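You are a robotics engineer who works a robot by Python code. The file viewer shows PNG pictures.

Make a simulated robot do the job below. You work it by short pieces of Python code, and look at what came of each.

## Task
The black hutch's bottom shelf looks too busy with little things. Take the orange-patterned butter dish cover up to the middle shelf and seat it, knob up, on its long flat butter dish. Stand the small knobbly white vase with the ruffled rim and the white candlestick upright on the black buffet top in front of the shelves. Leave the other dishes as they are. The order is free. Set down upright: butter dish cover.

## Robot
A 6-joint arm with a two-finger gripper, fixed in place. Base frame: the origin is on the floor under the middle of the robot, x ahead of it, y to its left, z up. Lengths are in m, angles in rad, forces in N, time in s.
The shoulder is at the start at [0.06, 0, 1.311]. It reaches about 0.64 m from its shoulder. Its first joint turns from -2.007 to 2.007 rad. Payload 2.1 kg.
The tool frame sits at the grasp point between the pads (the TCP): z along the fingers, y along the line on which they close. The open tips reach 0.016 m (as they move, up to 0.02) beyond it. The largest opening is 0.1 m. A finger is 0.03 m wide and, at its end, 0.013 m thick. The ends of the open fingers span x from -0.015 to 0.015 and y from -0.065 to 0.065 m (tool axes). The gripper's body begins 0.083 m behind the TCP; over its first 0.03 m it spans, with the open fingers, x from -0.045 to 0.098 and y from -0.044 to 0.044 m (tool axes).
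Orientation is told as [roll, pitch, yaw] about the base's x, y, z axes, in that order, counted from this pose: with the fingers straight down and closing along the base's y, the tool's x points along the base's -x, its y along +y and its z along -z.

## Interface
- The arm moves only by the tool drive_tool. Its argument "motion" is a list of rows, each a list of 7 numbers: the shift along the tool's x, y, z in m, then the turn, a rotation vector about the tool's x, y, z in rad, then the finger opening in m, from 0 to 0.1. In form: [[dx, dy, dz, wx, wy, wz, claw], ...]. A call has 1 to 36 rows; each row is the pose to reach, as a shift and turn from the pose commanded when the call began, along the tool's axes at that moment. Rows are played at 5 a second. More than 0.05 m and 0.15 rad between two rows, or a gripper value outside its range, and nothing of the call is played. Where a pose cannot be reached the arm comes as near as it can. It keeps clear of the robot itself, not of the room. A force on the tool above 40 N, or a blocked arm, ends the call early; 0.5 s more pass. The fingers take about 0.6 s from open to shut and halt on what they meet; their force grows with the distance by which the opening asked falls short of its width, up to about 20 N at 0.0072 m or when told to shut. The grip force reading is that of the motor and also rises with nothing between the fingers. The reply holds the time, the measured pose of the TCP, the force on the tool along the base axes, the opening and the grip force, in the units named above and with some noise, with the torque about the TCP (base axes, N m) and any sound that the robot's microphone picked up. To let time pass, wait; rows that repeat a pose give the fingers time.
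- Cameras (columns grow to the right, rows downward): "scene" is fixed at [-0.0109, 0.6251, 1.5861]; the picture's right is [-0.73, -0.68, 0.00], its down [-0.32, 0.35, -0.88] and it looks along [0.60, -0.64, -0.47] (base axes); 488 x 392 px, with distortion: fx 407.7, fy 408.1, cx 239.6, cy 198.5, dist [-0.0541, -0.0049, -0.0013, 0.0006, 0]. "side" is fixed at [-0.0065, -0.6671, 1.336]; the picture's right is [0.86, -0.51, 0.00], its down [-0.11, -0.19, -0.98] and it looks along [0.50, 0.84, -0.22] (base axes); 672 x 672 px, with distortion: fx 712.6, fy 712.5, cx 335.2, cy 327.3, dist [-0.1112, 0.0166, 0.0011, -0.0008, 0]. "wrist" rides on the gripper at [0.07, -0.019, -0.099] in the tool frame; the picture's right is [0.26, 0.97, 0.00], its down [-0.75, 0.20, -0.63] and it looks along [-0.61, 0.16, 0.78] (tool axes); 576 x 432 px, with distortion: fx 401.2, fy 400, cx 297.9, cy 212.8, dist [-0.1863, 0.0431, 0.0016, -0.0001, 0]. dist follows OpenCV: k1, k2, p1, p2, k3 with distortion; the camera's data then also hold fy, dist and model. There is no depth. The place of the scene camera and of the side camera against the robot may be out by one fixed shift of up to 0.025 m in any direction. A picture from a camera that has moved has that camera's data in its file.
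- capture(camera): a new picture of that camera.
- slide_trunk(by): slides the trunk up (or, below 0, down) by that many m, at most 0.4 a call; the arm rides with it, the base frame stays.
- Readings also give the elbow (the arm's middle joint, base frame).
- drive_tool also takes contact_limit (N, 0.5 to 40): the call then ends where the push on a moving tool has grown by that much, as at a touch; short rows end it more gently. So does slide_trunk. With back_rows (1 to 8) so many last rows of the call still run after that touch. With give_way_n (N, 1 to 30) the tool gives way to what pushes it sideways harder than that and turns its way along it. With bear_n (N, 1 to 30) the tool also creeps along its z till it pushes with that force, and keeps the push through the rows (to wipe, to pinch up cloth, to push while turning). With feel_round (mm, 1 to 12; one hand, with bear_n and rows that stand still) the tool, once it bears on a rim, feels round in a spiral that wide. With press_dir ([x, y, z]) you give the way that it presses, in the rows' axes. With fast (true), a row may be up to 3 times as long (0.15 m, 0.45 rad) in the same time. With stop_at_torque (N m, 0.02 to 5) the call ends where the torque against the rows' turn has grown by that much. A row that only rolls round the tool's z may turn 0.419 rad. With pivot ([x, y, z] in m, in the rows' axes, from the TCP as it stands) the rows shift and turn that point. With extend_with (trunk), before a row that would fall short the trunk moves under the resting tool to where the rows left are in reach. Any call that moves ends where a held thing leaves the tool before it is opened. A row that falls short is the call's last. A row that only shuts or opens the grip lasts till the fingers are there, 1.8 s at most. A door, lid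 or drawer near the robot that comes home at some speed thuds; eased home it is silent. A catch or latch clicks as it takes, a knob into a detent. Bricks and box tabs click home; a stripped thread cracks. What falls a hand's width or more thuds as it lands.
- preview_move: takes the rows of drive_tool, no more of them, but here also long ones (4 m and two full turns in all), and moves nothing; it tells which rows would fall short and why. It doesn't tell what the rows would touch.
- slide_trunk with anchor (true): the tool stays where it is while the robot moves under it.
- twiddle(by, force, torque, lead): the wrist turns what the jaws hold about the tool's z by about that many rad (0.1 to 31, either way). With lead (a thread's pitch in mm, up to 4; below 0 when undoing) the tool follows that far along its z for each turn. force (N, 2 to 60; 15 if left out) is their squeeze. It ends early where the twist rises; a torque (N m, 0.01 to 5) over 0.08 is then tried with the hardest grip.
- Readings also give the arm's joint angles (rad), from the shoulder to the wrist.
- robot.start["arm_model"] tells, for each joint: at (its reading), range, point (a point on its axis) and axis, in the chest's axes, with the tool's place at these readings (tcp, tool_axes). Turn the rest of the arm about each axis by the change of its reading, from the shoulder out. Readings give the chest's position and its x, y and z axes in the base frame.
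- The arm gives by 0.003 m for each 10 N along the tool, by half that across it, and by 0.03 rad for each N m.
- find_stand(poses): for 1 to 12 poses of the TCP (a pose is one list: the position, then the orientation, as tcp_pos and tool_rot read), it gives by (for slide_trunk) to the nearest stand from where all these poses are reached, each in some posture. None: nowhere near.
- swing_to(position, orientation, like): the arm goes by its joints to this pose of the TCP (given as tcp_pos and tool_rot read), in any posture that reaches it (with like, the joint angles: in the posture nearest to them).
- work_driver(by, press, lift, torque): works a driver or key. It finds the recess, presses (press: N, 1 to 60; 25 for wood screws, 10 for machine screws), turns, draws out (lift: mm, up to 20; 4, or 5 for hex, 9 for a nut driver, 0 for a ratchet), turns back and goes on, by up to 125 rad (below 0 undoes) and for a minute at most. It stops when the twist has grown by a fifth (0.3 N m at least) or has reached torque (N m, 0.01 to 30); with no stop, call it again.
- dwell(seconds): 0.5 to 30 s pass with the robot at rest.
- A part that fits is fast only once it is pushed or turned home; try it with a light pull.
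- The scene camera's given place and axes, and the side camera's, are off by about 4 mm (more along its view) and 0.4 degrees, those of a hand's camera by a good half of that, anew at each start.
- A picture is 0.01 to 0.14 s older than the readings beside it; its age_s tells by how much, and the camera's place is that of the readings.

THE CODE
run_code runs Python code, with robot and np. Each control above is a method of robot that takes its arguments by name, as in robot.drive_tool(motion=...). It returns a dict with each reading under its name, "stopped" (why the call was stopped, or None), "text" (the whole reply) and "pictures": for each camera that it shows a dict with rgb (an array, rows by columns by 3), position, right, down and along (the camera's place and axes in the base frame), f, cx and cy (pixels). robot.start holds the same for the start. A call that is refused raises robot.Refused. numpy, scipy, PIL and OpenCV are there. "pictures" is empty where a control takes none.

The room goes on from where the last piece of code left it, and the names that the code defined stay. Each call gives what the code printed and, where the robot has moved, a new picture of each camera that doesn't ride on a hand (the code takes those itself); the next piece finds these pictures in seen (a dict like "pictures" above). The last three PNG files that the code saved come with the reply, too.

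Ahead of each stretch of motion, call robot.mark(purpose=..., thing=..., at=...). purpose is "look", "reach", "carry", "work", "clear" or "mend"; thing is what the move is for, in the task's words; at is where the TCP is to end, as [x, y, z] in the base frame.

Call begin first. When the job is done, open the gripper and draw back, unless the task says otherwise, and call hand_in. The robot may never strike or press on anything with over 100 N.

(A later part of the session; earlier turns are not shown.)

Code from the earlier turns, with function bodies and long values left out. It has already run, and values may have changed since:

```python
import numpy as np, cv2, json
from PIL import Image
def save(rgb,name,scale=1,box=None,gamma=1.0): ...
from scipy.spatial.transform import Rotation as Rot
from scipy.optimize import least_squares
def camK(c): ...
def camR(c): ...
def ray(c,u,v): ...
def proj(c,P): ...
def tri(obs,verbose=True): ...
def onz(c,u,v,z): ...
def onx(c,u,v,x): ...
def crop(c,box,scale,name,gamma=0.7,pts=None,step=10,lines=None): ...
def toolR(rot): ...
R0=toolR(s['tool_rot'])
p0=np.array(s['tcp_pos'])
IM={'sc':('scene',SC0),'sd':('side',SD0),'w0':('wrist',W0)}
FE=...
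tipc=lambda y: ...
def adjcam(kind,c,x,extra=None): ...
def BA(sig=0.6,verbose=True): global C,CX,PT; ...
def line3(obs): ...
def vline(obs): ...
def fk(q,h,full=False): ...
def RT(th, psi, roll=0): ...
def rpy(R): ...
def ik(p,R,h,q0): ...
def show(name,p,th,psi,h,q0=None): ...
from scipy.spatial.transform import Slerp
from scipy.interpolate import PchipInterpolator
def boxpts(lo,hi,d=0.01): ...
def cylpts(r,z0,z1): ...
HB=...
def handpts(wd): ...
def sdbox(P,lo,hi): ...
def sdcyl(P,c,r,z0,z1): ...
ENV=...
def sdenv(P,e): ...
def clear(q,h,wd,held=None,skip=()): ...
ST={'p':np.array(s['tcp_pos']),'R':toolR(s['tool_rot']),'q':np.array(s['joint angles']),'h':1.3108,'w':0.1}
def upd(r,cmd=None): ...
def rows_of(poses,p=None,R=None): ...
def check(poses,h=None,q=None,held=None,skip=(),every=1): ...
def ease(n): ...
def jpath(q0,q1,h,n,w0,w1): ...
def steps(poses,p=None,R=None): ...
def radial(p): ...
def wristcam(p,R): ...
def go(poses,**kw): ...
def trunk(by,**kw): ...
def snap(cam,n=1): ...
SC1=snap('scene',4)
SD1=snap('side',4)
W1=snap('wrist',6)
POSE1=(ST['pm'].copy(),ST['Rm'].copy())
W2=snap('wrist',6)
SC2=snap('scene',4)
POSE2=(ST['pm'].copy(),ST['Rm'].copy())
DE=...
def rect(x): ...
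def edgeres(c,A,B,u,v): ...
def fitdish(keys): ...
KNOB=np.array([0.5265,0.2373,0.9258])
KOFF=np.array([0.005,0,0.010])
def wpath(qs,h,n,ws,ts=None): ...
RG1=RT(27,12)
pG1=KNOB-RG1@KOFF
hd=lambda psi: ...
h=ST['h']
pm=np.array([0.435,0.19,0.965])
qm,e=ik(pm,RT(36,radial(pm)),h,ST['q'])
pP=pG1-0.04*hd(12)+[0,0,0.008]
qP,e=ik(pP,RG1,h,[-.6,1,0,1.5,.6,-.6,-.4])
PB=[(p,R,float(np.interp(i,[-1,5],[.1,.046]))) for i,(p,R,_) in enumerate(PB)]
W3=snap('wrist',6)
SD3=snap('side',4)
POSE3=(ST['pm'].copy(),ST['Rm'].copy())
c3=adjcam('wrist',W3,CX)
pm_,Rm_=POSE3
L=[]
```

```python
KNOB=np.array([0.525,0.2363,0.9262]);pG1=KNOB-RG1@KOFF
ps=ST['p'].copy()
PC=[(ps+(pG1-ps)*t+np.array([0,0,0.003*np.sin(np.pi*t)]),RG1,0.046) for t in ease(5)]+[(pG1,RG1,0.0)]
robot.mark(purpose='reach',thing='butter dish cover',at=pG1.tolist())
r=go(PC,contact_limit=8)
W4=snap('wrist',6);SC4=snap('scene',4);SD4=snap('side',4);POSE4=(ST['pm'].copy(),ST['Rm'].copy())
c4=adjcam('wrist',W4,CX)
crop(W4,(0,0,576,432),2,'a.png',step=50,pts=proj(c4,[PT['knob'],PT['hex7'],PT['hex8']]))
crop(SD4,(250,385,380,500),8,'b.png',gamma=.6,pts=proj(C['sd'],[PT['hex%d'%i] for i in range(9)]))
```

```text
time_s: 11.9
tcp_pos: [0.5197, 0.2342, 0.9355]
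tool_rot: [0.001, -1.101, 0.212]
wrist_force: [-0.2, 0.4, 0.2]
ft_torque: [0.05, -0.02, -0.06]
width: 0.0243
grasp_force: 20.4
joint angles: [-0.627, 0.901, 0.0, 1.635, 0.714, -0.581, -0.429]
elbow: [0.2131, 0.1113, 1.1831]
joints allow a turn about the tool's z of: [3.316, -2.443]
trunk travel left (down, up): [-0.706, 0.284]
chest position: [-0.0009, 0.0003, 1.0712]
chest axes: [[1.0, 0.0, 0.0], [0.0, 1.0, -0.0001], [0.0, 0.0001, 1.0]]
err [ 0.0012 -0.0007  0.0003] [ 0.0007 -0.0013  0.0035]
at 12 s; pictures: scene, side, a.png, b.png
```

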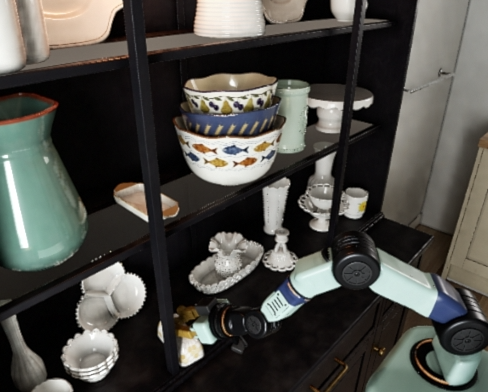

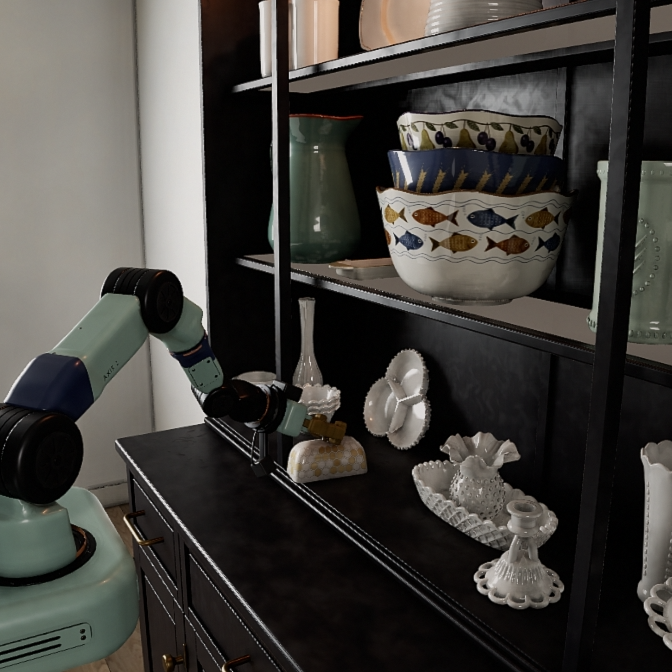

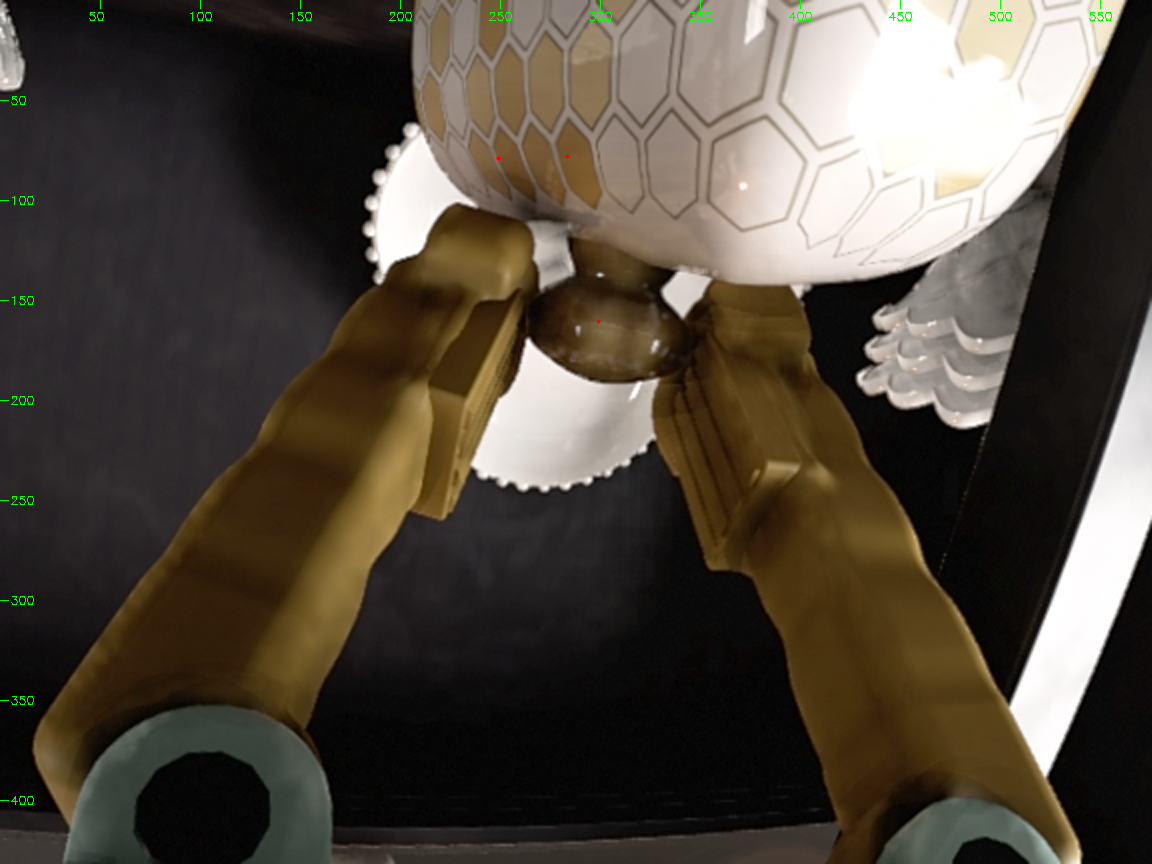

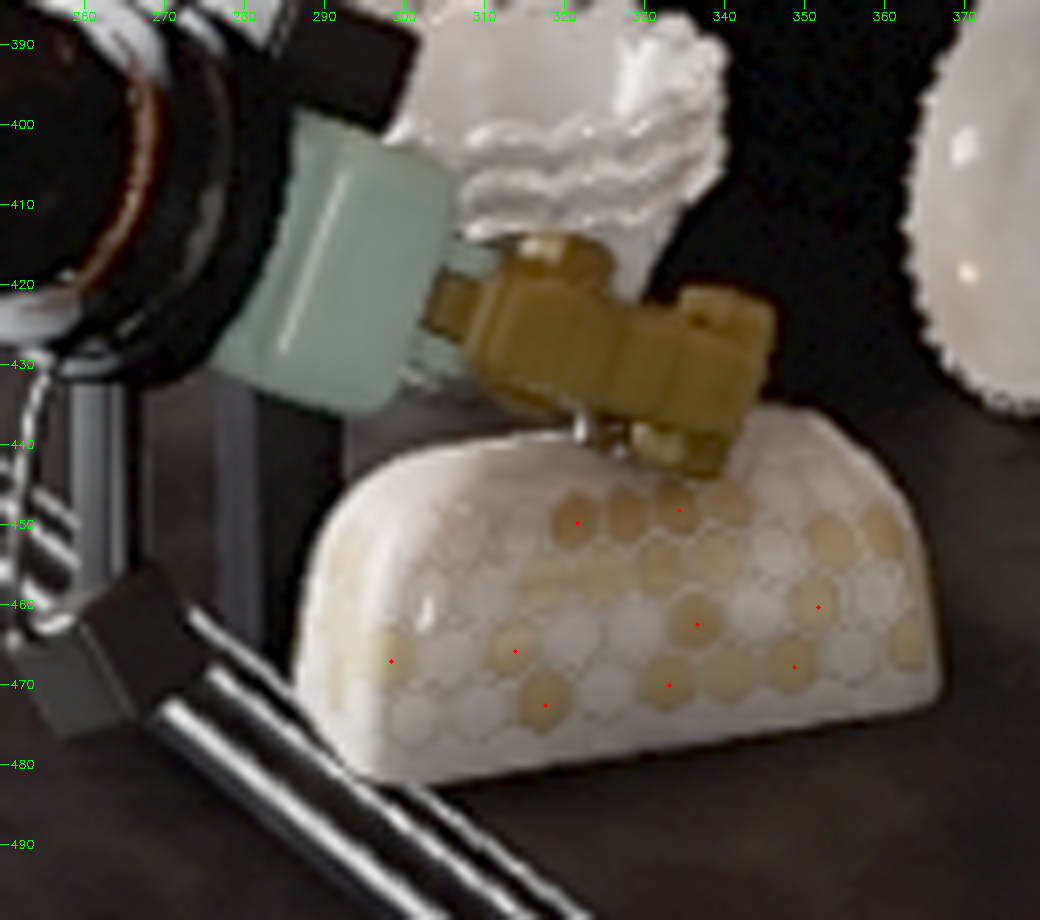

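```python
Rz=lambda d:Rot.from_euler('z',d,degrees=True).as_matrix()
covL=np.vstack([boxpts((-.062,-.03,-.0665),(.062,.03,-.03),.012),boxpts((-.052,-.02,-.03),(.052,.02,-.013),.012)])
K0=PT['knob'].copy();CY0=-10.6
held=((covL@Rz(CY0).T+K0)-pG1)@RG1
h=ST['h']
p1=pG1+[-0.006,-0.003,0.022];q1,e=ik(p1,RG1,h,ST['q'])
p2=np.array([0.455,0.2,0.995]);q2,e=ik(p2,RT(27,21),h,q1)
p3=np.array([0.412,0.172,1.085]);R3=RT(27,radial(p3));q3,e=ik(p3,R3,h,q2);print(q3,e)
def cpath(ps,Rs,ws,n,ts=None):
    ps=np.array(ps)
    if ts is None:
        d=[np.linalg.norm(ps[i+1]-ps[i])+0.1*Rot.from_matrix(Rs[i].T@Rs[i+1]).magnitude() for i in range(len(ps)-1)];ts=np.r_[0,np.cumsum(d)]/np.sum(d)
    f=PchipInterpolator(ts,ps);sl=Slerp(ts,Rot.from_matrix(Rs))
    return [(f(t),sl(min(t,ts[-1])).as_matrix(),float(np.interp(t,ts,ws))) for t in ease(n)]
PD=cpath([pG1,p1,p2,p3],[RG1,RG1,RT(27,21),R3],[0]*4,16)
print(steps(PD));q=check(PD,held=held,skip=['cover'])
for dz in (.05,.1,.15,.19):
    c=clear(q,h+dz,.025,held,['cover']);k=min(c,key=c.get);print(dz,k,round(c[k],3))
H2=h+.19
RD=RT(27,22);pD=np.array([.617,.2235,1.2395+.027])-RD@KOFF
PE=[(p,RT(27,radial(p)),0) for p,_,_ in cpath([p3+[0,0,.19],pD],[R3,RD],[0,0],12)]
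check(PE,h=H2,q=q,held=held,skip=['cover'])
```

```text
[-0.4573 -0.042   0.      2.3066  0.0073 -0.2226 -0.0066] 6.26624390274021e-09
(np.float64(0.0154), 0.0303)
0 [0.517 0.234 0.944] [-0.63  0.86  1.66  0.75 -0.57 -0.46] e0.0000 ('held', 'bshelf') 0.009
1 [0.514 0.233 0.954] [-0.63  0.82  1.69  0.77 -0.56 -0.48] e0.0000 ('held', 'postL') 0.013
2 [0.509 0.23  0.962] [-0.63  0.77  1.73  0.73 -0.55 -0.46] e0.0000 ('held', 'postL') 0.017
3 [0.501 0.226 0.969] [-0.62  0.72  1.81  0.66 -0.55 -0.41] e0.0000 ('fing', 'postL') 0.023
4 [0.49  0.22  0.975] [-0.61  0.65  1.9   0.57 -0.57 -0.34] e0.0000 ('held', 'postL') 0.031
5 [0.478 0.213 0.98 ] [-0.59  0.59  2.    0.48 -0.58 -0.27] e0.0000 ('held', 'postL') 0.040
6 [0.466 0.206 0.986] [-0.58  0.52  2.1   0.39 -0.6  -0.21] e0.0000 ('held', 'postL') 0.048
7 [0.455 0.2   0.994] [-0.55  0.45  2.17  0.3  -0.6  -0.17] e0.0000 ('held', 'postL') 0.054
8 [0.447 0.195 1.005] [-0.54  0.38  2.22  0.27 -0.57 -0.15] e0.0000 ('held', 'postL') 0.059
9 [0.439 0.19  1.016] [-0.53  0.31  2.26  0.24 -0.54 -0.14] e0.0000 ('held', 'postL') 0.064
10 [0.432 0.186 1.029] [-0.52  0.23  2.3   0.21 -0.5  -0.13] e0.0000 ('held', 'postL') 0.067
11 [0.426 0.182 1.042] [-0.5   0.16  2.32  0.18 -0.44 -0.12] e0.0000 ('held', 'postL') 0.070
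12 [0.421 0.179 1.054] [-0.49  0.1   2.32  0.14 -0.38 -0.11] e0.0000 ('held', 'postL') 0.073
13 [0.417 0.176 1.066] [-0.48  0.04  2.32  0.11 -0.32 -0.08] e0.0000 ('held', 'postL') 0.075
14 [0.414 0.174 1.077] [-0.47 -0.01  2.32  0.06 -0.27 -0.05] e0.0000 ('held', 'postL') 0.077
15 [0.412 0.172 1.085] [-0.46 -0.04  2.31  0.01 -0.22 -0.01] e0.0000 ('held', 'postL') 0.078
worst [(('held', 'bshelf'), 0.009), (('held', 'postL'), 0.01), (('fing', 'postL'), 0.013), (('body', 'postL'), 0.025), (('held', 'buffet'), 0.034), (('cam', 'bshelf'), 0.056)]
0.05 ('held', 'mshelf') 0.055
0.1 ('held', 'mshelf') 0.032
0.15 ('held', 'mshelf') 0.032
0.19 ('held', 'dish') 0.042
0 [0.422 0.175 1.275] [-0.45  0.    2.26  0.01 -0.22 -0.01] e0.0000 ('held', 'dish') 0.032
1 [0.436 0.178 1.275] [-0.44  0.06  2.19  0.01 -0.2  -0.01] e0.0000 ('held', 'dish') 0.020
2 [0.452 0.182 1.275] [-0.44  0.13  2.1   0.01 -0.18 -0.01] e0.0000 ('held', 'dish') 0.011
3 [0.471 0.187 1.275] [-0.43  0.2   1.99  0.01 -0.16 -0.01] e0.0000 ('held', 'dish') 0.011
4 [0.491 0.191 1.275] [-0.42  0.29  1.87  0.01 -0.12 -0.01] e0.0000 ('held', 'dish') 0.011
5 [0.511 0.197 1.275] [-0.41  0.37  1.74  0.02 -0.07 -0.02] e0.0000 ('held', 'dish') 0.011
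6 [0.532 0.202 1.275] [-0.41  0.46  1.6   0.06 -0.02 -0.06] e0.0000 ('held', 'dish') 0.011
7 [0.552 0.206 1.275] [-0.4   0.56  1.44 -0.02  0.05  0.02] e0.0000 ('held', 'dish') 0.011
8 [0.57  0.211 1.275] [-0.39  0.65  1.28 -0.01  0.12  0.01] e0.0000 ('held', 'dish') 0.011
9 [0.587 0.215 1.275] [-0.39  0.75  1.1  -0.    0.19  0.  ] e0.0000 ('held', 'dish') 0.011
10 [0.601 0.218 1.275] [-0.39  0.84  0.92 -0.    0.28  0.  ] e0.0000 ('held', 'dish') 0.011
11 [0.611 0.221 1.275] [-0.38  0.93  0.75 -0.    0.36  0.  ] e0.0000 ('held', 'dish') 0.011
worst [(('held', 'dish'), 0.011), (('body', 'bowl'), 0.026), (('fing', 'bowl'), 0.027), (('cam', 'bowl'), 0.027), (('neck', 'bowl'), 0.028), (('held', 'mshelf'), 0.031)]
at 12 s; pictures: none, as the robot has not moved
```

```python
robot.mark(purpose='carry',thing='butter dish cover',at=p3.tolist())
r=go(PD)
W5=snap('wrist',6);SC5=snap('scene',4);SD5=snap('side',4);POSE5=(ST['pm'].copy(),ST['Rm'].copy())
a=crop(W4,(180,0,576,220),2,None,step=50);b=crop(W5,(180,0,576,220),2,None,step=50)
Image.fromarray(np.vstack([a,b])).save('a.png')
HEXT=np.array([RG1.T@(PT['hex%d'%i]-pG1) for i in range(9)])
uv=proj(C['sd'],HEXT@ST['R'].T+ST['p']);u0,v0=uv.mean(0).astype(int)
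crop(SD5,(u0-70,v0-70,u0+60,v0+45),8,'b.png',gamma=.6,pts=uv)
```

```text
time_s: 14.3
tcp_pos: [0.4499, 0.1982, 1.0]
tool_rot: [-0.002, -1.1, 0.377]
wrist_force: [-0.8, -0.1, -0.7]
ft_torque: [0.01, 0.02, 0.01]
width: 0.0
grasp_force: 17.7
joint angles: [-0.546, 0.415, 0.0, 2.203, 0.276, -0.59, -0.154]
elbow: [0.1599, 0.0601, 1.2596]
joints allow a turn about the tool's z of: [3.142, -2.793]
trunk travel left (down, up): [-0.706, 0.284]
chest position: [0.0023, 0.0006, 1.0711]
chest axes: [[1.0, 0.0, -0.0011], [0.0, 1.0, -0.0009], [0.0011, 0.0009, 1.0]]
stopped in row 10: the held thing left the tool; the commanded pose is now the measured one
err [ 0.0379  0.0262 -0.085 ] [-0.0007 -0.0008 -0.0804]
at 14 s; pictures: scene, side, a.png, b.png
```

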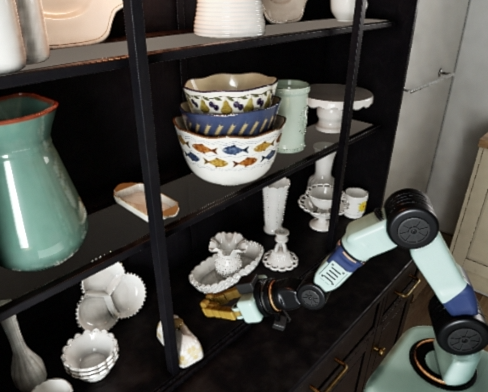

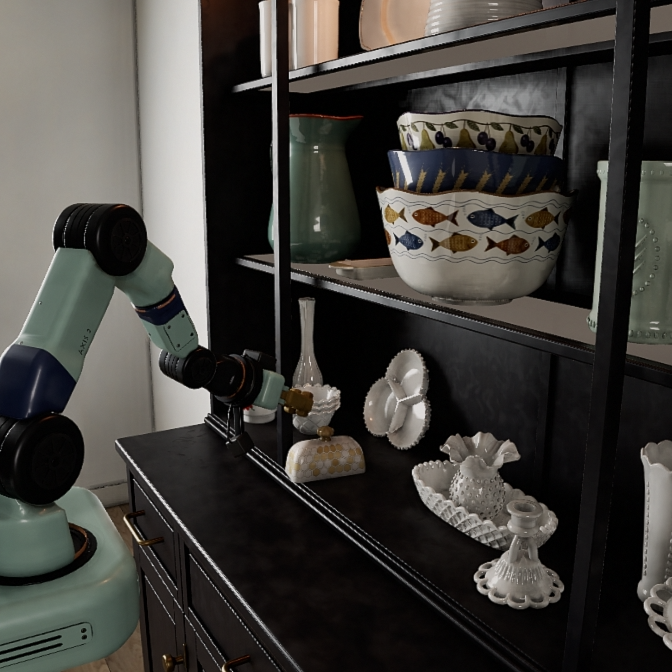

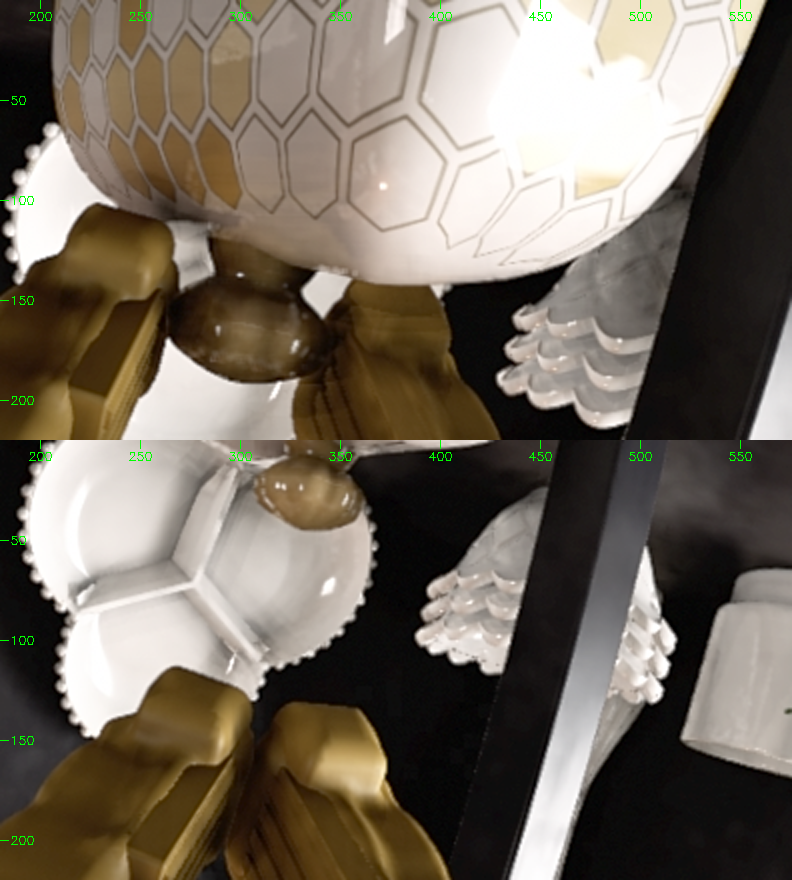

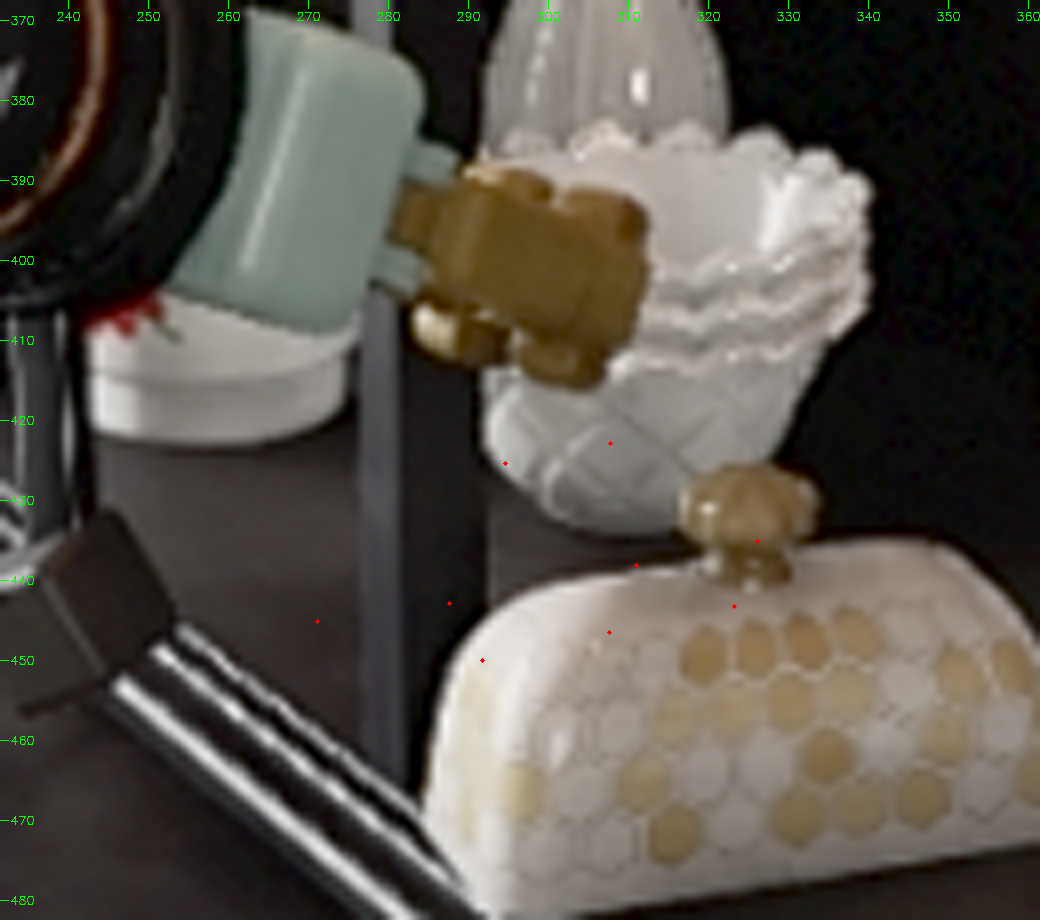

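```python
a=crop(W4,(190,85,430,300),5,'a.png',gamma=.5)
b=crop(W5,(190,85,430,300),5,'b.png',gamma=.5)
a=crop(SC1,(215,165,295,245),8,None,gamma=.8);b=crop(SD1,(255,180,335,270),8,None,gamma=.6)[:640]
Image.fromarray(np.hstack([a,b])).save('c.png')
# wrist camera in the tool frame
CT=dict(C['w0']);CT['position']=R0.T@(C['w0']['position']-p0);CT['right'],CT['down'],CT['along']=camR(C['w0'])@R0
print(CT['position'])
def symtri(l,r):
    f=lambda x:np.r_[proj(CT,[x[0],-x[1],x[2]])[0]-l,proj(CT,x)[0]-r]
    o=least_squares(f,[0,.02,0]);print(l,r,o.x,np.round(o.fun,1));return o.x
print('open 0.1');symtri((134,180.5),(463,247));symtri((135,241),(427,293));symtri((137,118),(459,202))
print('0.0455');symtri((205,188),(406,234));symtri((198,251),(376,283));symtri((225,134),(386,172))
```

```text
[ 0.0707 -0.0168 -0.0997]
open 0.1
(134, 180.5) (463, 247) [ 0.0186  0.0377 -0.0334] [ 0.1 -0.6 -0.1  0.7]
(135, 241) (427, 293) [ 0.0001  0.0377 -0.0324] [ 0.1 -0.6 -0.1  0.7]
(137, 118) (459, 202) [ 0.0193  0.0445 -0.0116] [-1.   4.7  1.4 -5.4]
0.0455
(205, 188) (406, 234) [ 0.0184  0.0232 -0.0316] [-0.4  1.9  0.4 -2.1]
(198, 251) (376, 283) [ 0.0008  0.0226 -0.0324] [ 0.  -0.2 -0.   0.3]
(225, 134) (386, 172) [ 0.0188  0.0225 -0.0071] [-0.1  0.3  0.1 -0.3]
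at 14 s; pictures: a.png, b.png, c.png
```

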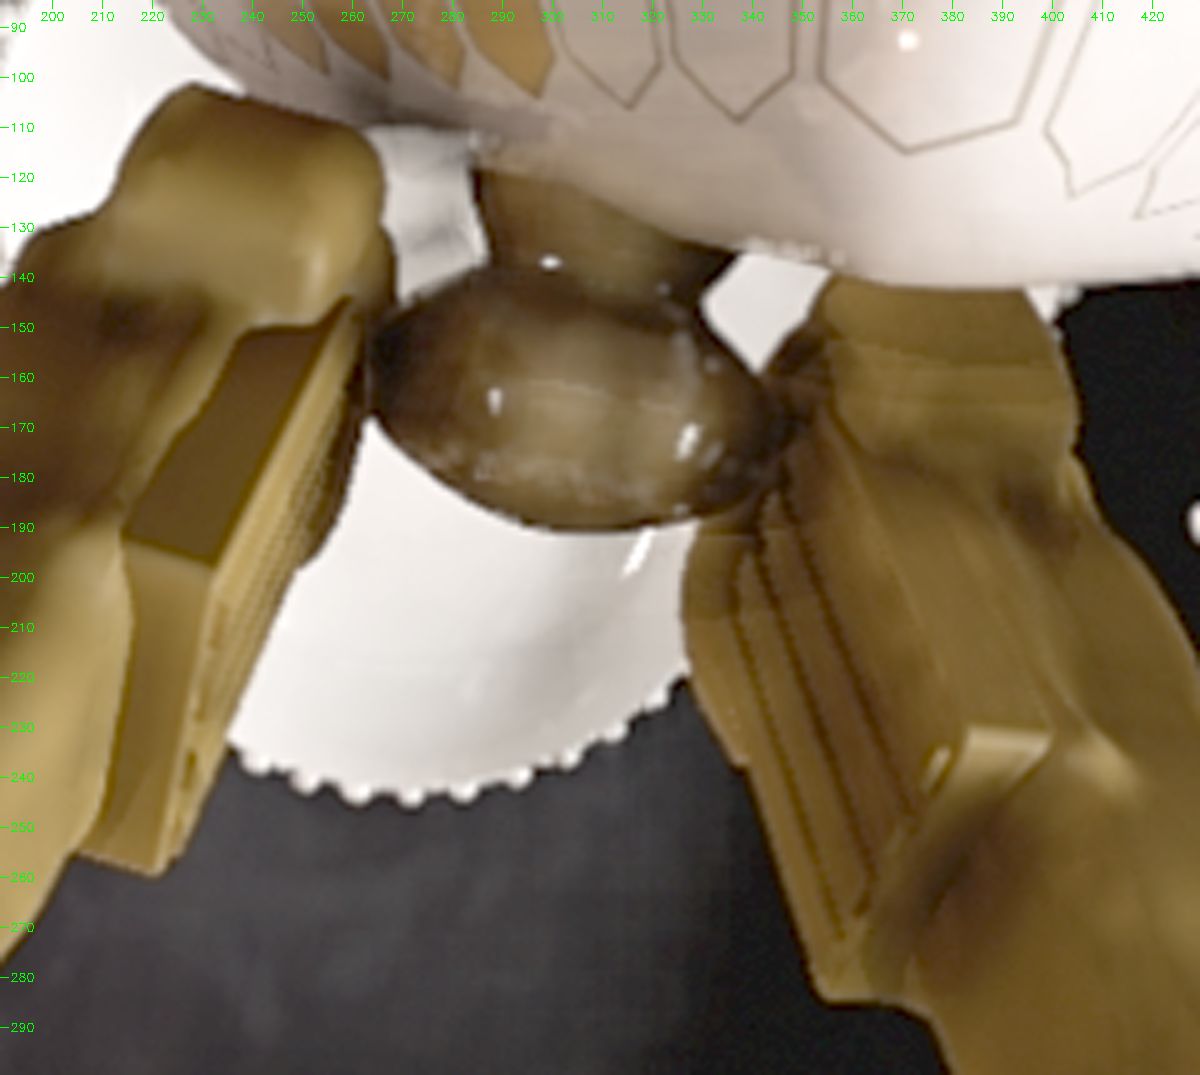

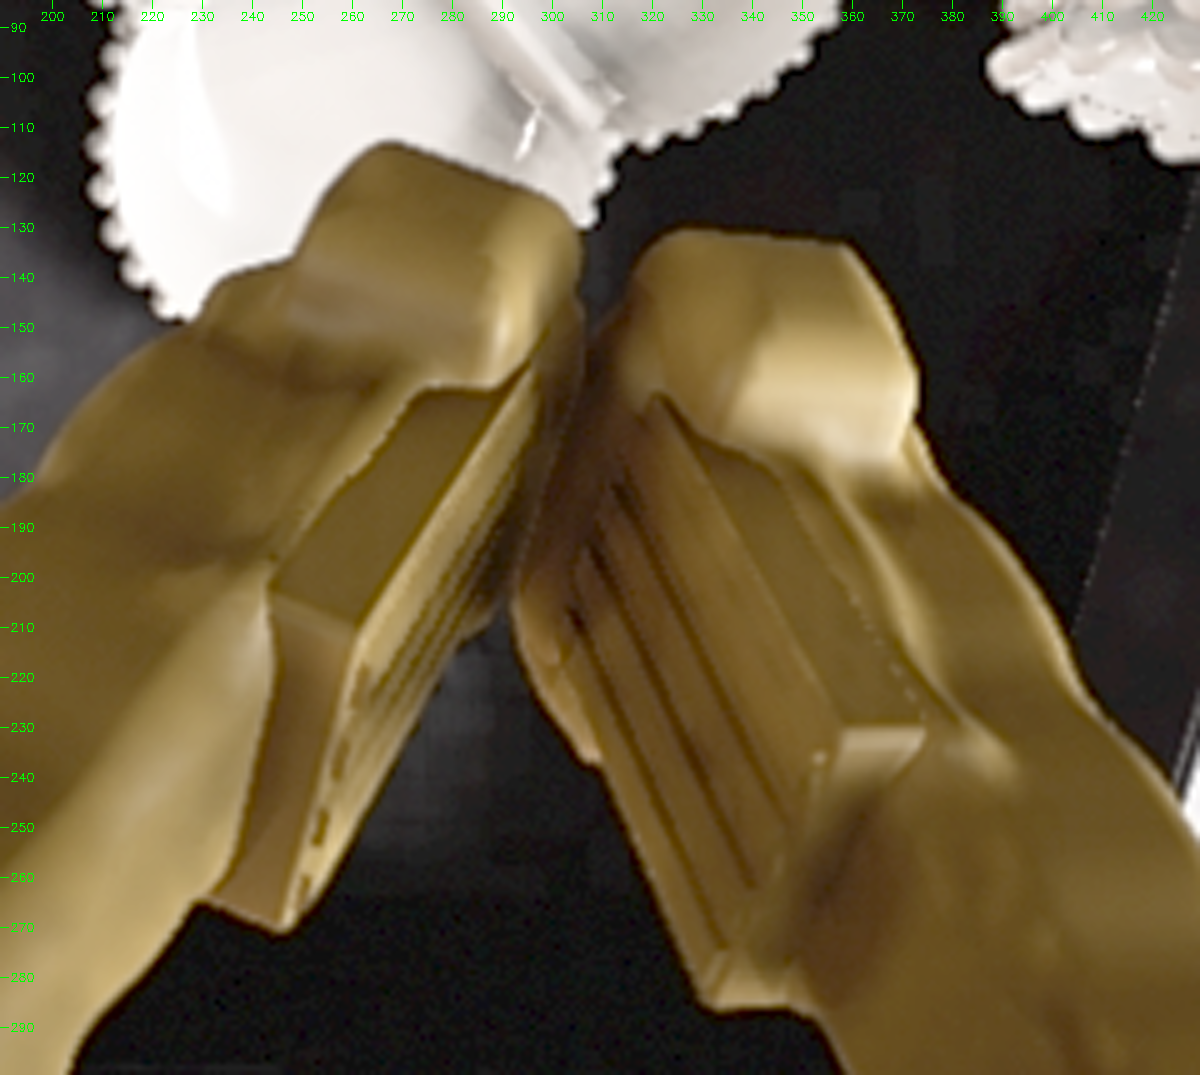

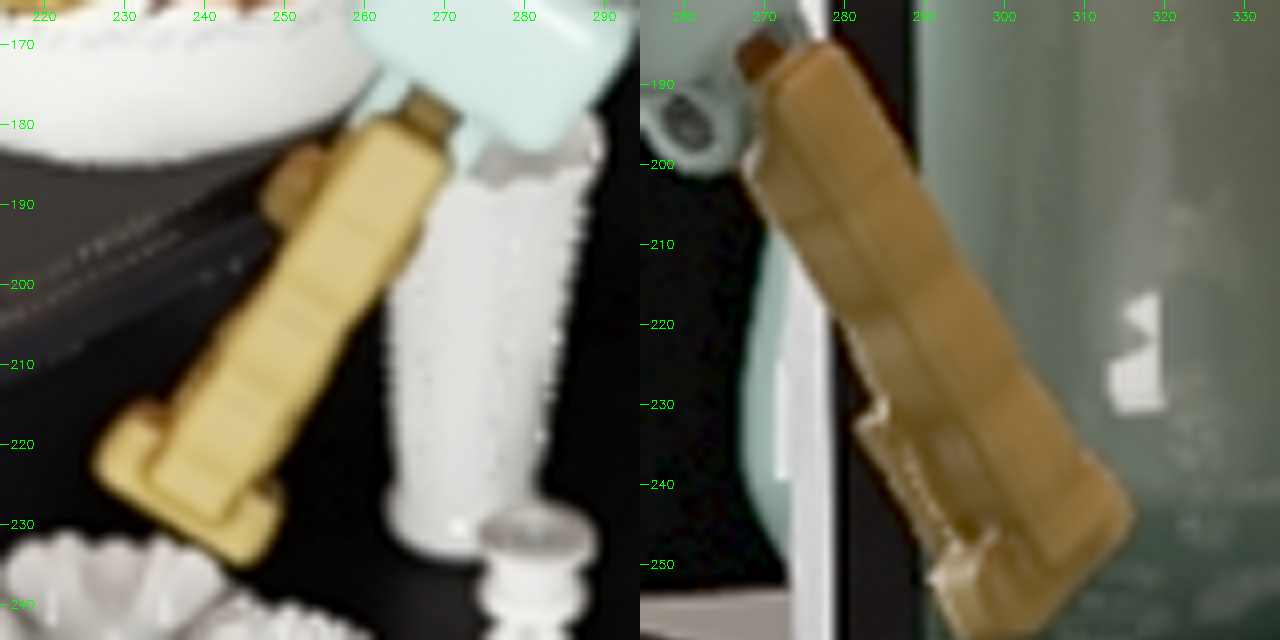

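```python
for nm,Wx,PO in(('w1',W1,POSE1),('w2',W2,POSE2),('w3',W3,POSE3),('w4',W4,POSE4),('w5',W5,POSE5)):
    print(nm,PO[1].T@(Wx['position']-PO[0]))
# profile of the cover from hexagon tips (old pose)
for nm,a,b in [('tip7',(275.3,163.5),(286.5,83.5)),('tip',(285,160),(299,84)),('tip',(266,166.7),(274.5,83)),('tip8',(257,170),(264.5,82.5)),('bot7',(274.3,145.3),(277,50))]:
    P=tri([(C['w2'],*a),(C['w3'],*b)],False);print(nm,Rz(-CY0)@(P-K0))
for i in range(9):print(i,Rz(-CY0)@(PT['hex%d'%i]-K0))
crop(SD5,(275,415,375,495),12,'a.png',gamma=0.8)
crop(W5,(170,0,400,130),5,'b.png',gamma=1)
a=crop(SC2,(150,305,215,375),10,None,gamma=1.2);b=crop(SC5,(150,305,215,375),10,None,gamma=1.2)
Image.fromarray(np.hstack([a,b])).save('c.png')
```

```text
w1 [ 0.0694 -0.0169 -0.0999]
w2 [ 0.0691 -0.0175 -0.099 ]
w3 [ 0.0697 -0.0177 -0.0995]
w4 [ 0.0698 -0.0164 -0.0997]
w5 [ 0.0699 -0.0175 -0.0974]
tip7 [-0.0136 -0.0147 -0.0169]
tip [-0.023  -0.0148 -0.0168]
tip [-0.0046 -0.0151 -0.0168]
tip8 [ 0.005  -0.0149 -0.017 ]
bot7 [-0.0183 -0.0231 -0.0262]
0 [-0.0255 -0.0287 -0.0533]
1 [-0.0003 -0.029  -0.0528]
2 [ 0.0255 -0.0287 -0.0531]
3 [-0.0543 -0.0228 -0.0422]
4 [-0.0307 -0.0269 -0.0421]
5 [ 0.0061 -0.0274 -0.0419]
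6 [ 0.0311 -0.0272 -0.0422]
7 [-0.0155 -0.0193 -0.0212]
8 [ 0.0049 -0.0203 -0.0209]
at 14 s; pictures: a.png, b.png, c.png
```

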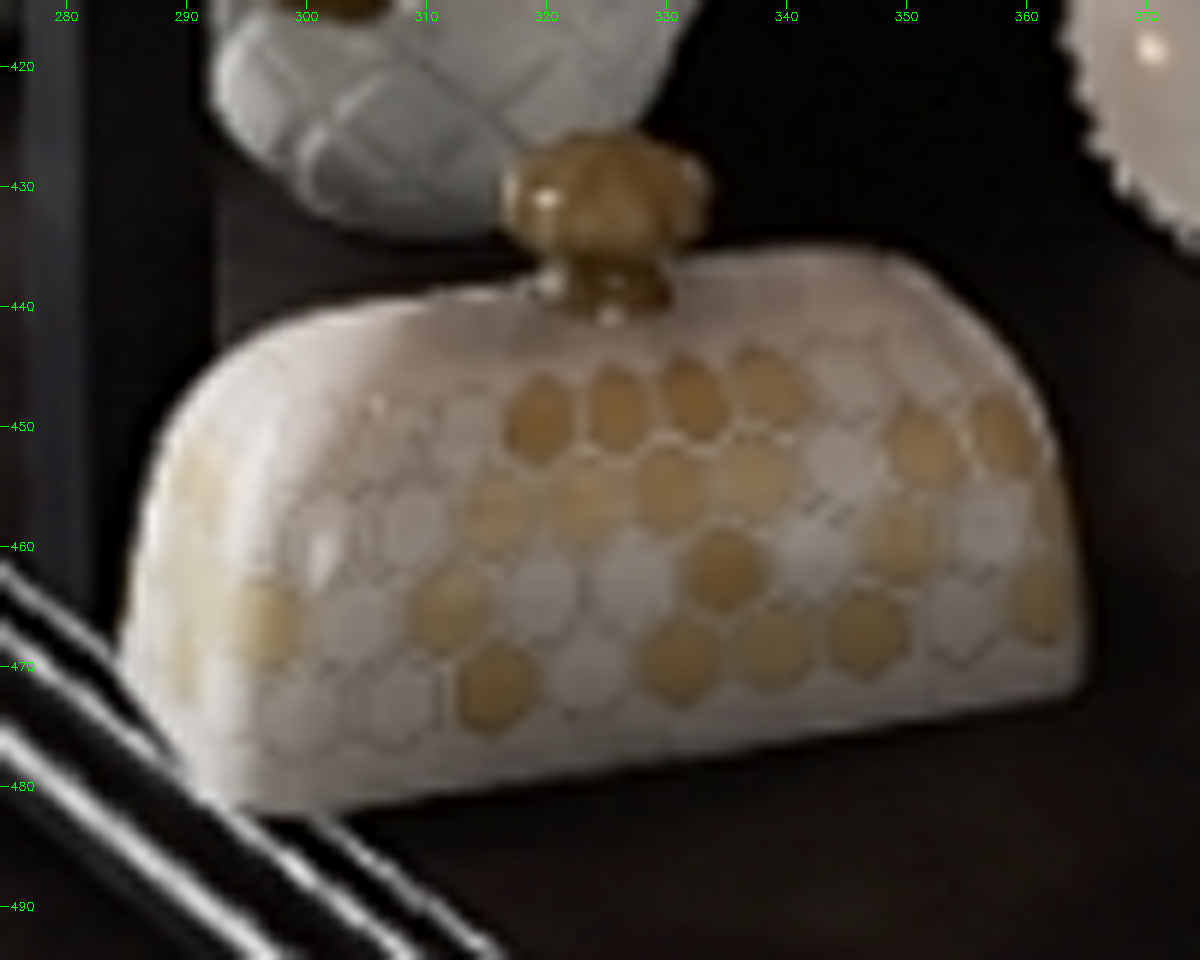

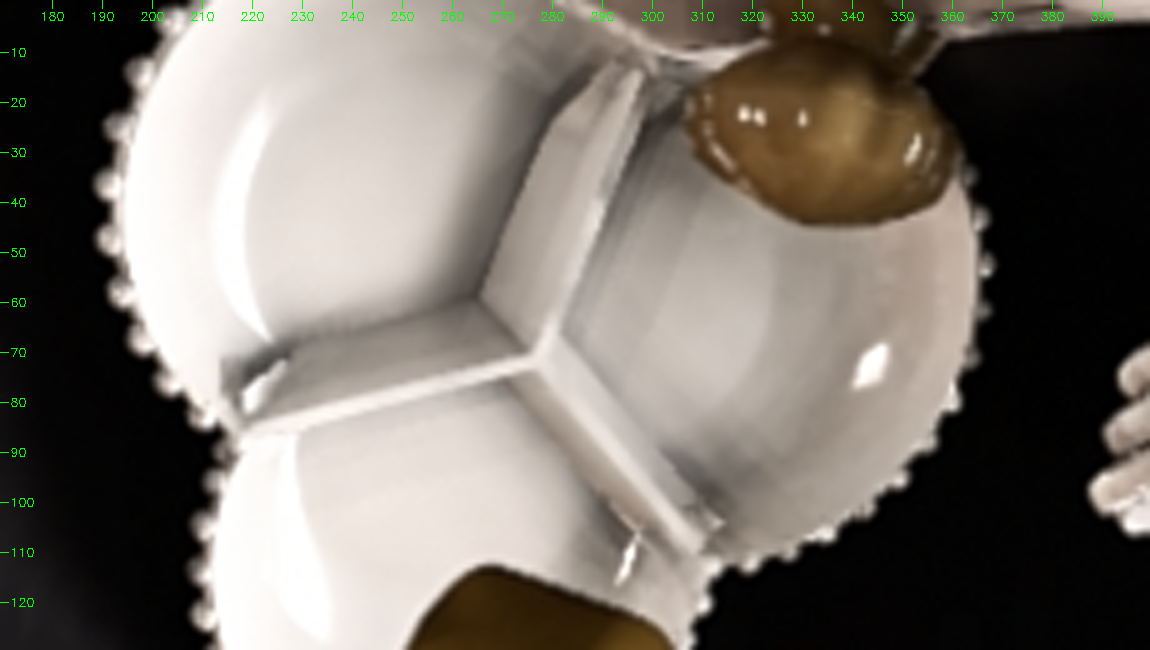

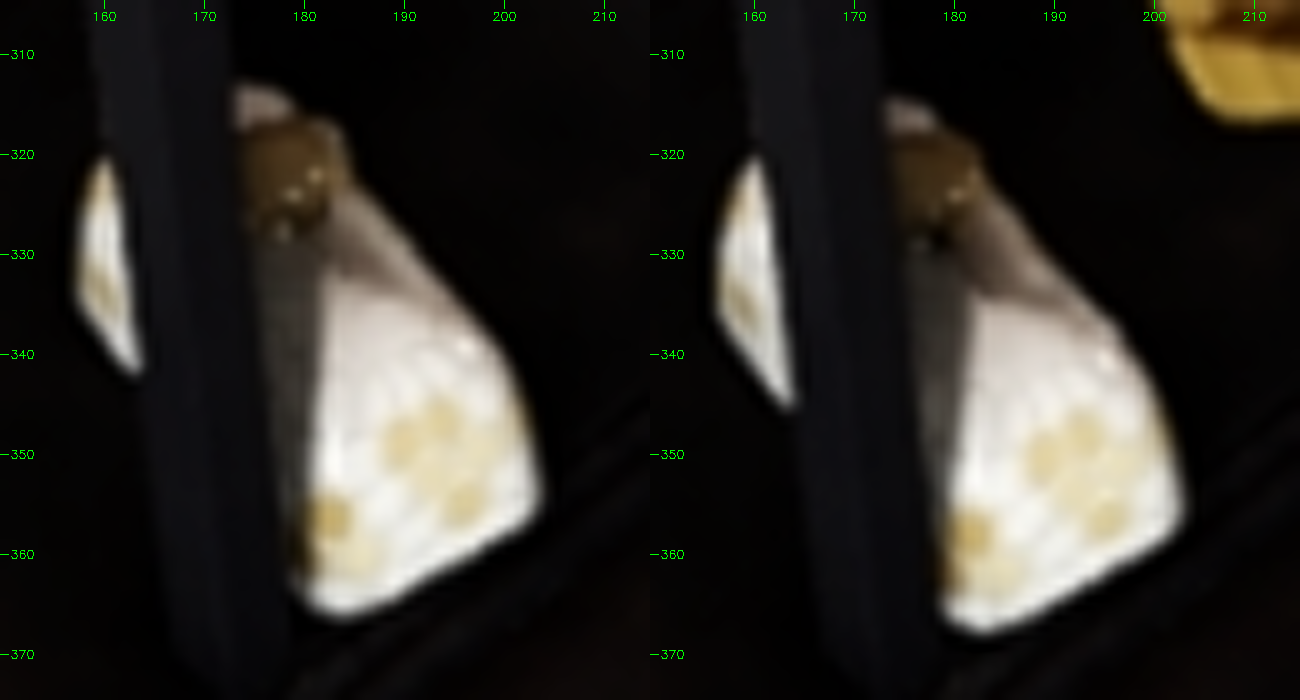

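```python
HEXL=np.array([Rz(-CY0)@(PT['hex%d'%i]-K0) for i in range(9)])
old=proj(C['sd'],HEXL@Rz(CY0).T+K0)-np.array([FE['hex%d'%i][0][1:] for i in range(9)])
obs=np.array([(315.7,471.8),(331.2,469.4),(346.8,467.3),(296.6,466.2),(311.7,465.4),(334.7,461.8),(349.7,459.8),(319.6,449.2),(332.3,447.6)])+old
c5=adjcam('wrist',W5,CX)
ksc=proj(C['sc'],K0)[0]+[-0.8,1.7]
def f(x):
    K=np.array([x[0],x[1],K0[2]])
    return np.r_[(proj(C['sd'],HEXL@Rz(x[2]).T+K)-obs).ravel(),3*(proj(C['sc'],K)[0]-ksc)]
o=least_squares(f,[*K0[:2],CY0]);print(o.x,K0,np.std(o.fun));K1=np.array([*o.x[:2],K0[2]])
print('knob in w5',proj(c5,K1),'seen (334,26)', onz(c5,334,26,K0[2]), 'ydish',proj(c5,PT['ydish']),'seen (278,71)')
o_,d_=ray(CT,305,164.5)
for L in(.128,.132,.136):print('knob in tool at first grasp',o_+d_*L)
print(RG1.T@(K0-pG1))
```

```text
[ 0.5224  0.24   -9.4066] [0.5245 0.2359 0.9263] 0.21231954804022965
knob in w5 [[334.8846  28.3936]] seen (334,26) [0.5194 0.2375 0.9263] ydish [[277.5978  71.7531]] seen (278,71)
knob in tool at first grasp [0.0057 0.003  0.0087]
knob in tool at first grasp [0.0036 0.0036 0.0121]
knob in tool at first grasp [0.0016 0.0042 0.0155]
[ 0.0052 -0.0003  0.0095]
at 14 s; pictures: none, as the robot has not moved
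```

```python
CT2=dict(CT);CT2['position']=np.array([0.0698,-0.0193,-0.0994])
print('finger outer',[onx(CT2,u,v,0.009).round(4).tolist() for u,v in [(10,375),(60,290),(105,215),(135,165),(158,130)]])
cubeC=np.array([0.079,-0.022,-0.110]);Rc=camR(CT)
HB['cam']=np.vstack([boxpts((-.015,)*3,(.015,)*3,.006)@Rc+cubeC,boxpts((.03,-.03,-.14),(.075,-.005,-.11))])
TH=16;RG2=RT(TH,2);KOFF=np.array([0.003,0,0.001]);KNOB=np.array([0.522,0.2375,0.9263]);pG2=KNOB-RG2@KOFF
ENV['cover']=('b',(.468,.212,.85),(.585,.268,.905))
pP=pG2-0.035*hd(6)+[0,0,0.012]
PF=cpath([ST['p'],pP,pG2+[-.01,-.001,.002],pG2],[ST['R'],RG2,RG2,RG2],[.042]*4,12);print(steps(PF))
check(PF)
RD=RT(TH,2+9);pD=np.array([.617,.222,1.2395])-RD@KOFF
check([(pD,RD,.025),(pD+[0,0,.027],RD,.025)],h=1.26,q=[-.5,.9,0,.9,-.8,.3,.8])
print(robot.preview_move(motion=rows_of(PF))['text'])
```

```text
finger outer [[0.009, -0.0474, -0.0742], [0.009, -0.0464, -0.0571], [0.009, -0.0457, -0.0359], [0.009, -0.0454, -0.0159], [0.009, -0.0449, 0.0033]]
(np.float64(0.0134), 0.0532)
0 [0.45  0.202 0.995] [-0.58  0.45  2.2   0.36 -0.63 -0.19] e0.0000 ('fing', 'postL') 0.044
1 [0.451 0.206 0.989] [-0.62  0.49  2.18  0.44 -0.69 -0.22] e0.0000 ('fing', 'postL') 0.039
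2 [0.453 0.212 0.982] [-0.67  0.55  2.15  0.52 -0.75 -0.24] e0.0000 ('fing', 'postL') 0.034
3 [0.457 0.217 0.974] [-0.71  0.62  2.1   0.61 -0.81 -0.26] e0.0000 ('fing', 'postL') 0.028
4 [0.462 0.222 0.967] [-0.74  0.7   2.04  0.69 -0.87 -0.28] e0.0000 ('fing', 'postL') 0.022
5 [0.468 0.226 0.959] [-0.77  0.77  1.96  0.77 -0.91 -0.3 ] e0.0000 ('fing', 'postL') 0.017
6 [0.475 0.23  0.952] [-0.79  0.85  1.87  0.84 -0.95 -0.33] e0.0000 ('fing', 'postL') 0.014
7 [0.483 0.233 0.945] [-0.81  0.93  1.78  0.9  -0.98 -0.36] e0.0000 ('fing', 'postL') 0.012
8 [0.491 0.235 0.939] [-0.81  0.99  1.69  0.93 -0.98 -0.38] e0.0000 ('fing', 'postL') 0.010
9 [0.503 0.236 0.934] [-0.78  1.03  1.61  0.93 -0.95 -0.41] e0.0000 ('fing', 'postL') 0.007
10 [0.514 0.237 0.931] [-0.76  1.07  1.55  0.92 -0.93 -0.43] e0.0000 ('fing', 'cover') 0.006
11 [0.522 0.237 0.929] [-0.75  1.09  1.49  0.93 -0.9  -0.45] e0.0000 ('fing', 'cover') 0.005
worst [(('fing', 'cover'), 0.005), (('fing', 'postL'), 0.005), (('body', 'postL'), 0.018), (('cam', 'buffet'), 0.026), (('body', 'cover'), 0.038), (('cam', 'bshelf'), 0.043)]
0 [0.617 0.222 1.243] [-0.48  0.97  1.03 -2.01  0.31  2.11] e0.0000 ('cam', 'dish') 0.007
1 [0.617 0.222 1.27 ] [-0.48  0.93  0.98 -1.71  0.28  1.8 ] e0.0000 ('cam', 'dish') 0.025
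worst [(('cam', 'dish'), 0.007), (('cam', 'mshelf'), 0.016), (('fing', 'dish'), 0.034), (('fing', 'bowl'), 0.038), (('body', 'bowl'), 0.039), (('neck', 'postL'), 0.042)]
every row is in reach
at 14 s; pictures: scene, side
```

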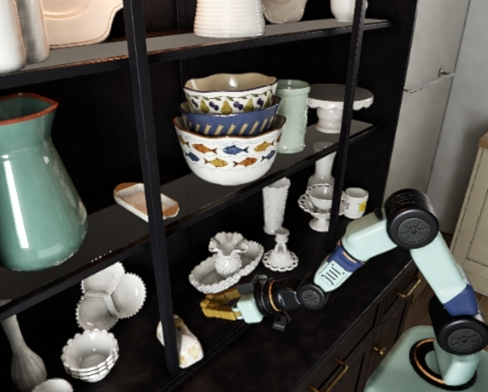

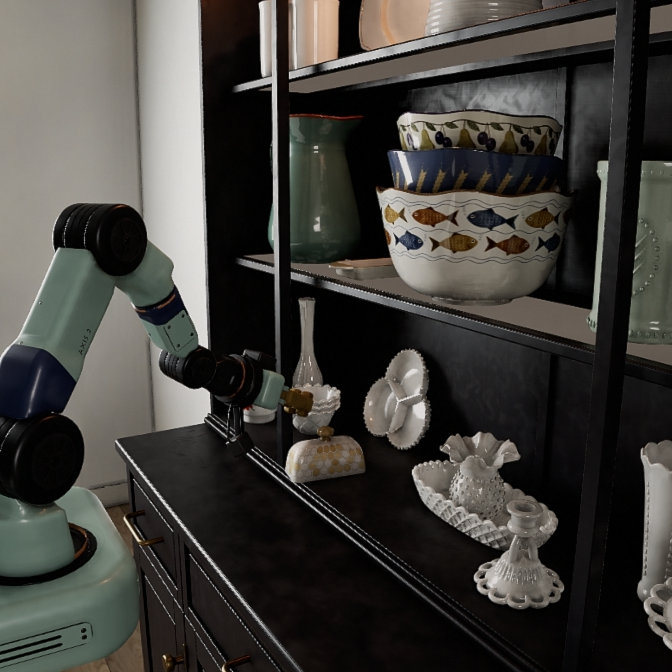

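```python
print('post -y face');vline([(C['w2'],[(374.5,150),(370,215)]),(C['w3'],[(511,60),(460,235)]),(C['sd'],[(279,240),(281,440)])])
RG2=RT(TH,6);pG2=KNOB-RG2@KOFF
pP=pG2-0.035*hd(9)+[0,0,0.011]
PF=cpath([ST['p'],pP],[ST['R'],RG2],[.04]*2,7)
PF2=cpath([pP,pG2+[-.012,-.001,.002],pG2],[RG2]*3,[.04]*3,5)
check(PF+PF2,every=3)
robot.mark(purpose='mend',thing='butter dish cover',at=pG2.tolist())
r=go(PF)
W6=snap('wrist',3);c6=adjcam('wrist',W6,CX);POSE6=(ST['pm'].copy(),ST['Rm'].copy())
crop(W6,(0,0,576,432),2,'a.png',step=50,pts=proj(c6,[K1,KNOB]));print(proj(c6,[K1,KNOB]))
```

```text
post -y face
[0.4707 0.2853] [ 1.   2.1 -1.8 -0.9  1.  -1.4]
0 [0.454 0.202 0.994] [-0.58  0.46  2.18  0.35 -0.64 -0.19] e0.0000 ('fing', 'postL') 0.044
3 [0.472 0.218 0.965] [-0.7   0.72  2.02  0.61 -0.87 -0.25] e0.0000 ('fing', 'postL') 0.026
6 [0.487 0.232 0.94 ] [-0.77  0.95  1.79  0.79 -0.99 -0.3 ] e0.0000 ('fing', 'postL') 0.013
9 [0.508 0.236 0.932] [-0.74  1.02  1.65  0.78 -0.93 -0.34] e0.0000 ('fing', 'cover') 0.007
11 [0.522 0.237 0.929] [-0.71  1.06  1.56  0.78 -0.89 -0.37] e0.0000 ('fing', 'cover') 0.005
worst [(('fing', 'cover'), 0.005), (('fing', 'postL'), 0.007), (('body', 'postL'), 0.023), (('cam', 'buffet'), 0.026), (('body', 'cover'), 0.037), (('cam', 'bshelf'), 0.041)]
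time_s: 16.1
tcp_pos: [0.4865, 0.232, 0.9401]
tool_rot: [-0.018, -1.293, 0.119]
wrist_force: [0.1, -0.8, -0.2]
ft_torque: [-0.06, -0.02, 0.01]
width: 0.04
grasp_force: 0.0
joint angles: [-0.771, 0.948, 0.0, 1.791, 0.794, -0.991, -0.3]
elbow: [0.2006, 0.1341, 1.1727]
joints allow a turn about the tool's z of: [3.316, -2.618]
trunk travel left (down, up): [-0.706, 0.284]
chest position: [0.0005, 0.001, 1.071]
chest axes: [[1.0, 0.0, -0.0001], [0.0, 1.0, -0.0004], [0.0001, 0.0004, 1.0]]
err [-0.0008 -0.     -0.0004] [-0.0048 -0.002  -0.003 ]
[[309.7461 126.9408]
 [303.6848 125.7454]]
at 16 s; pictures: scene, side, a.png
```

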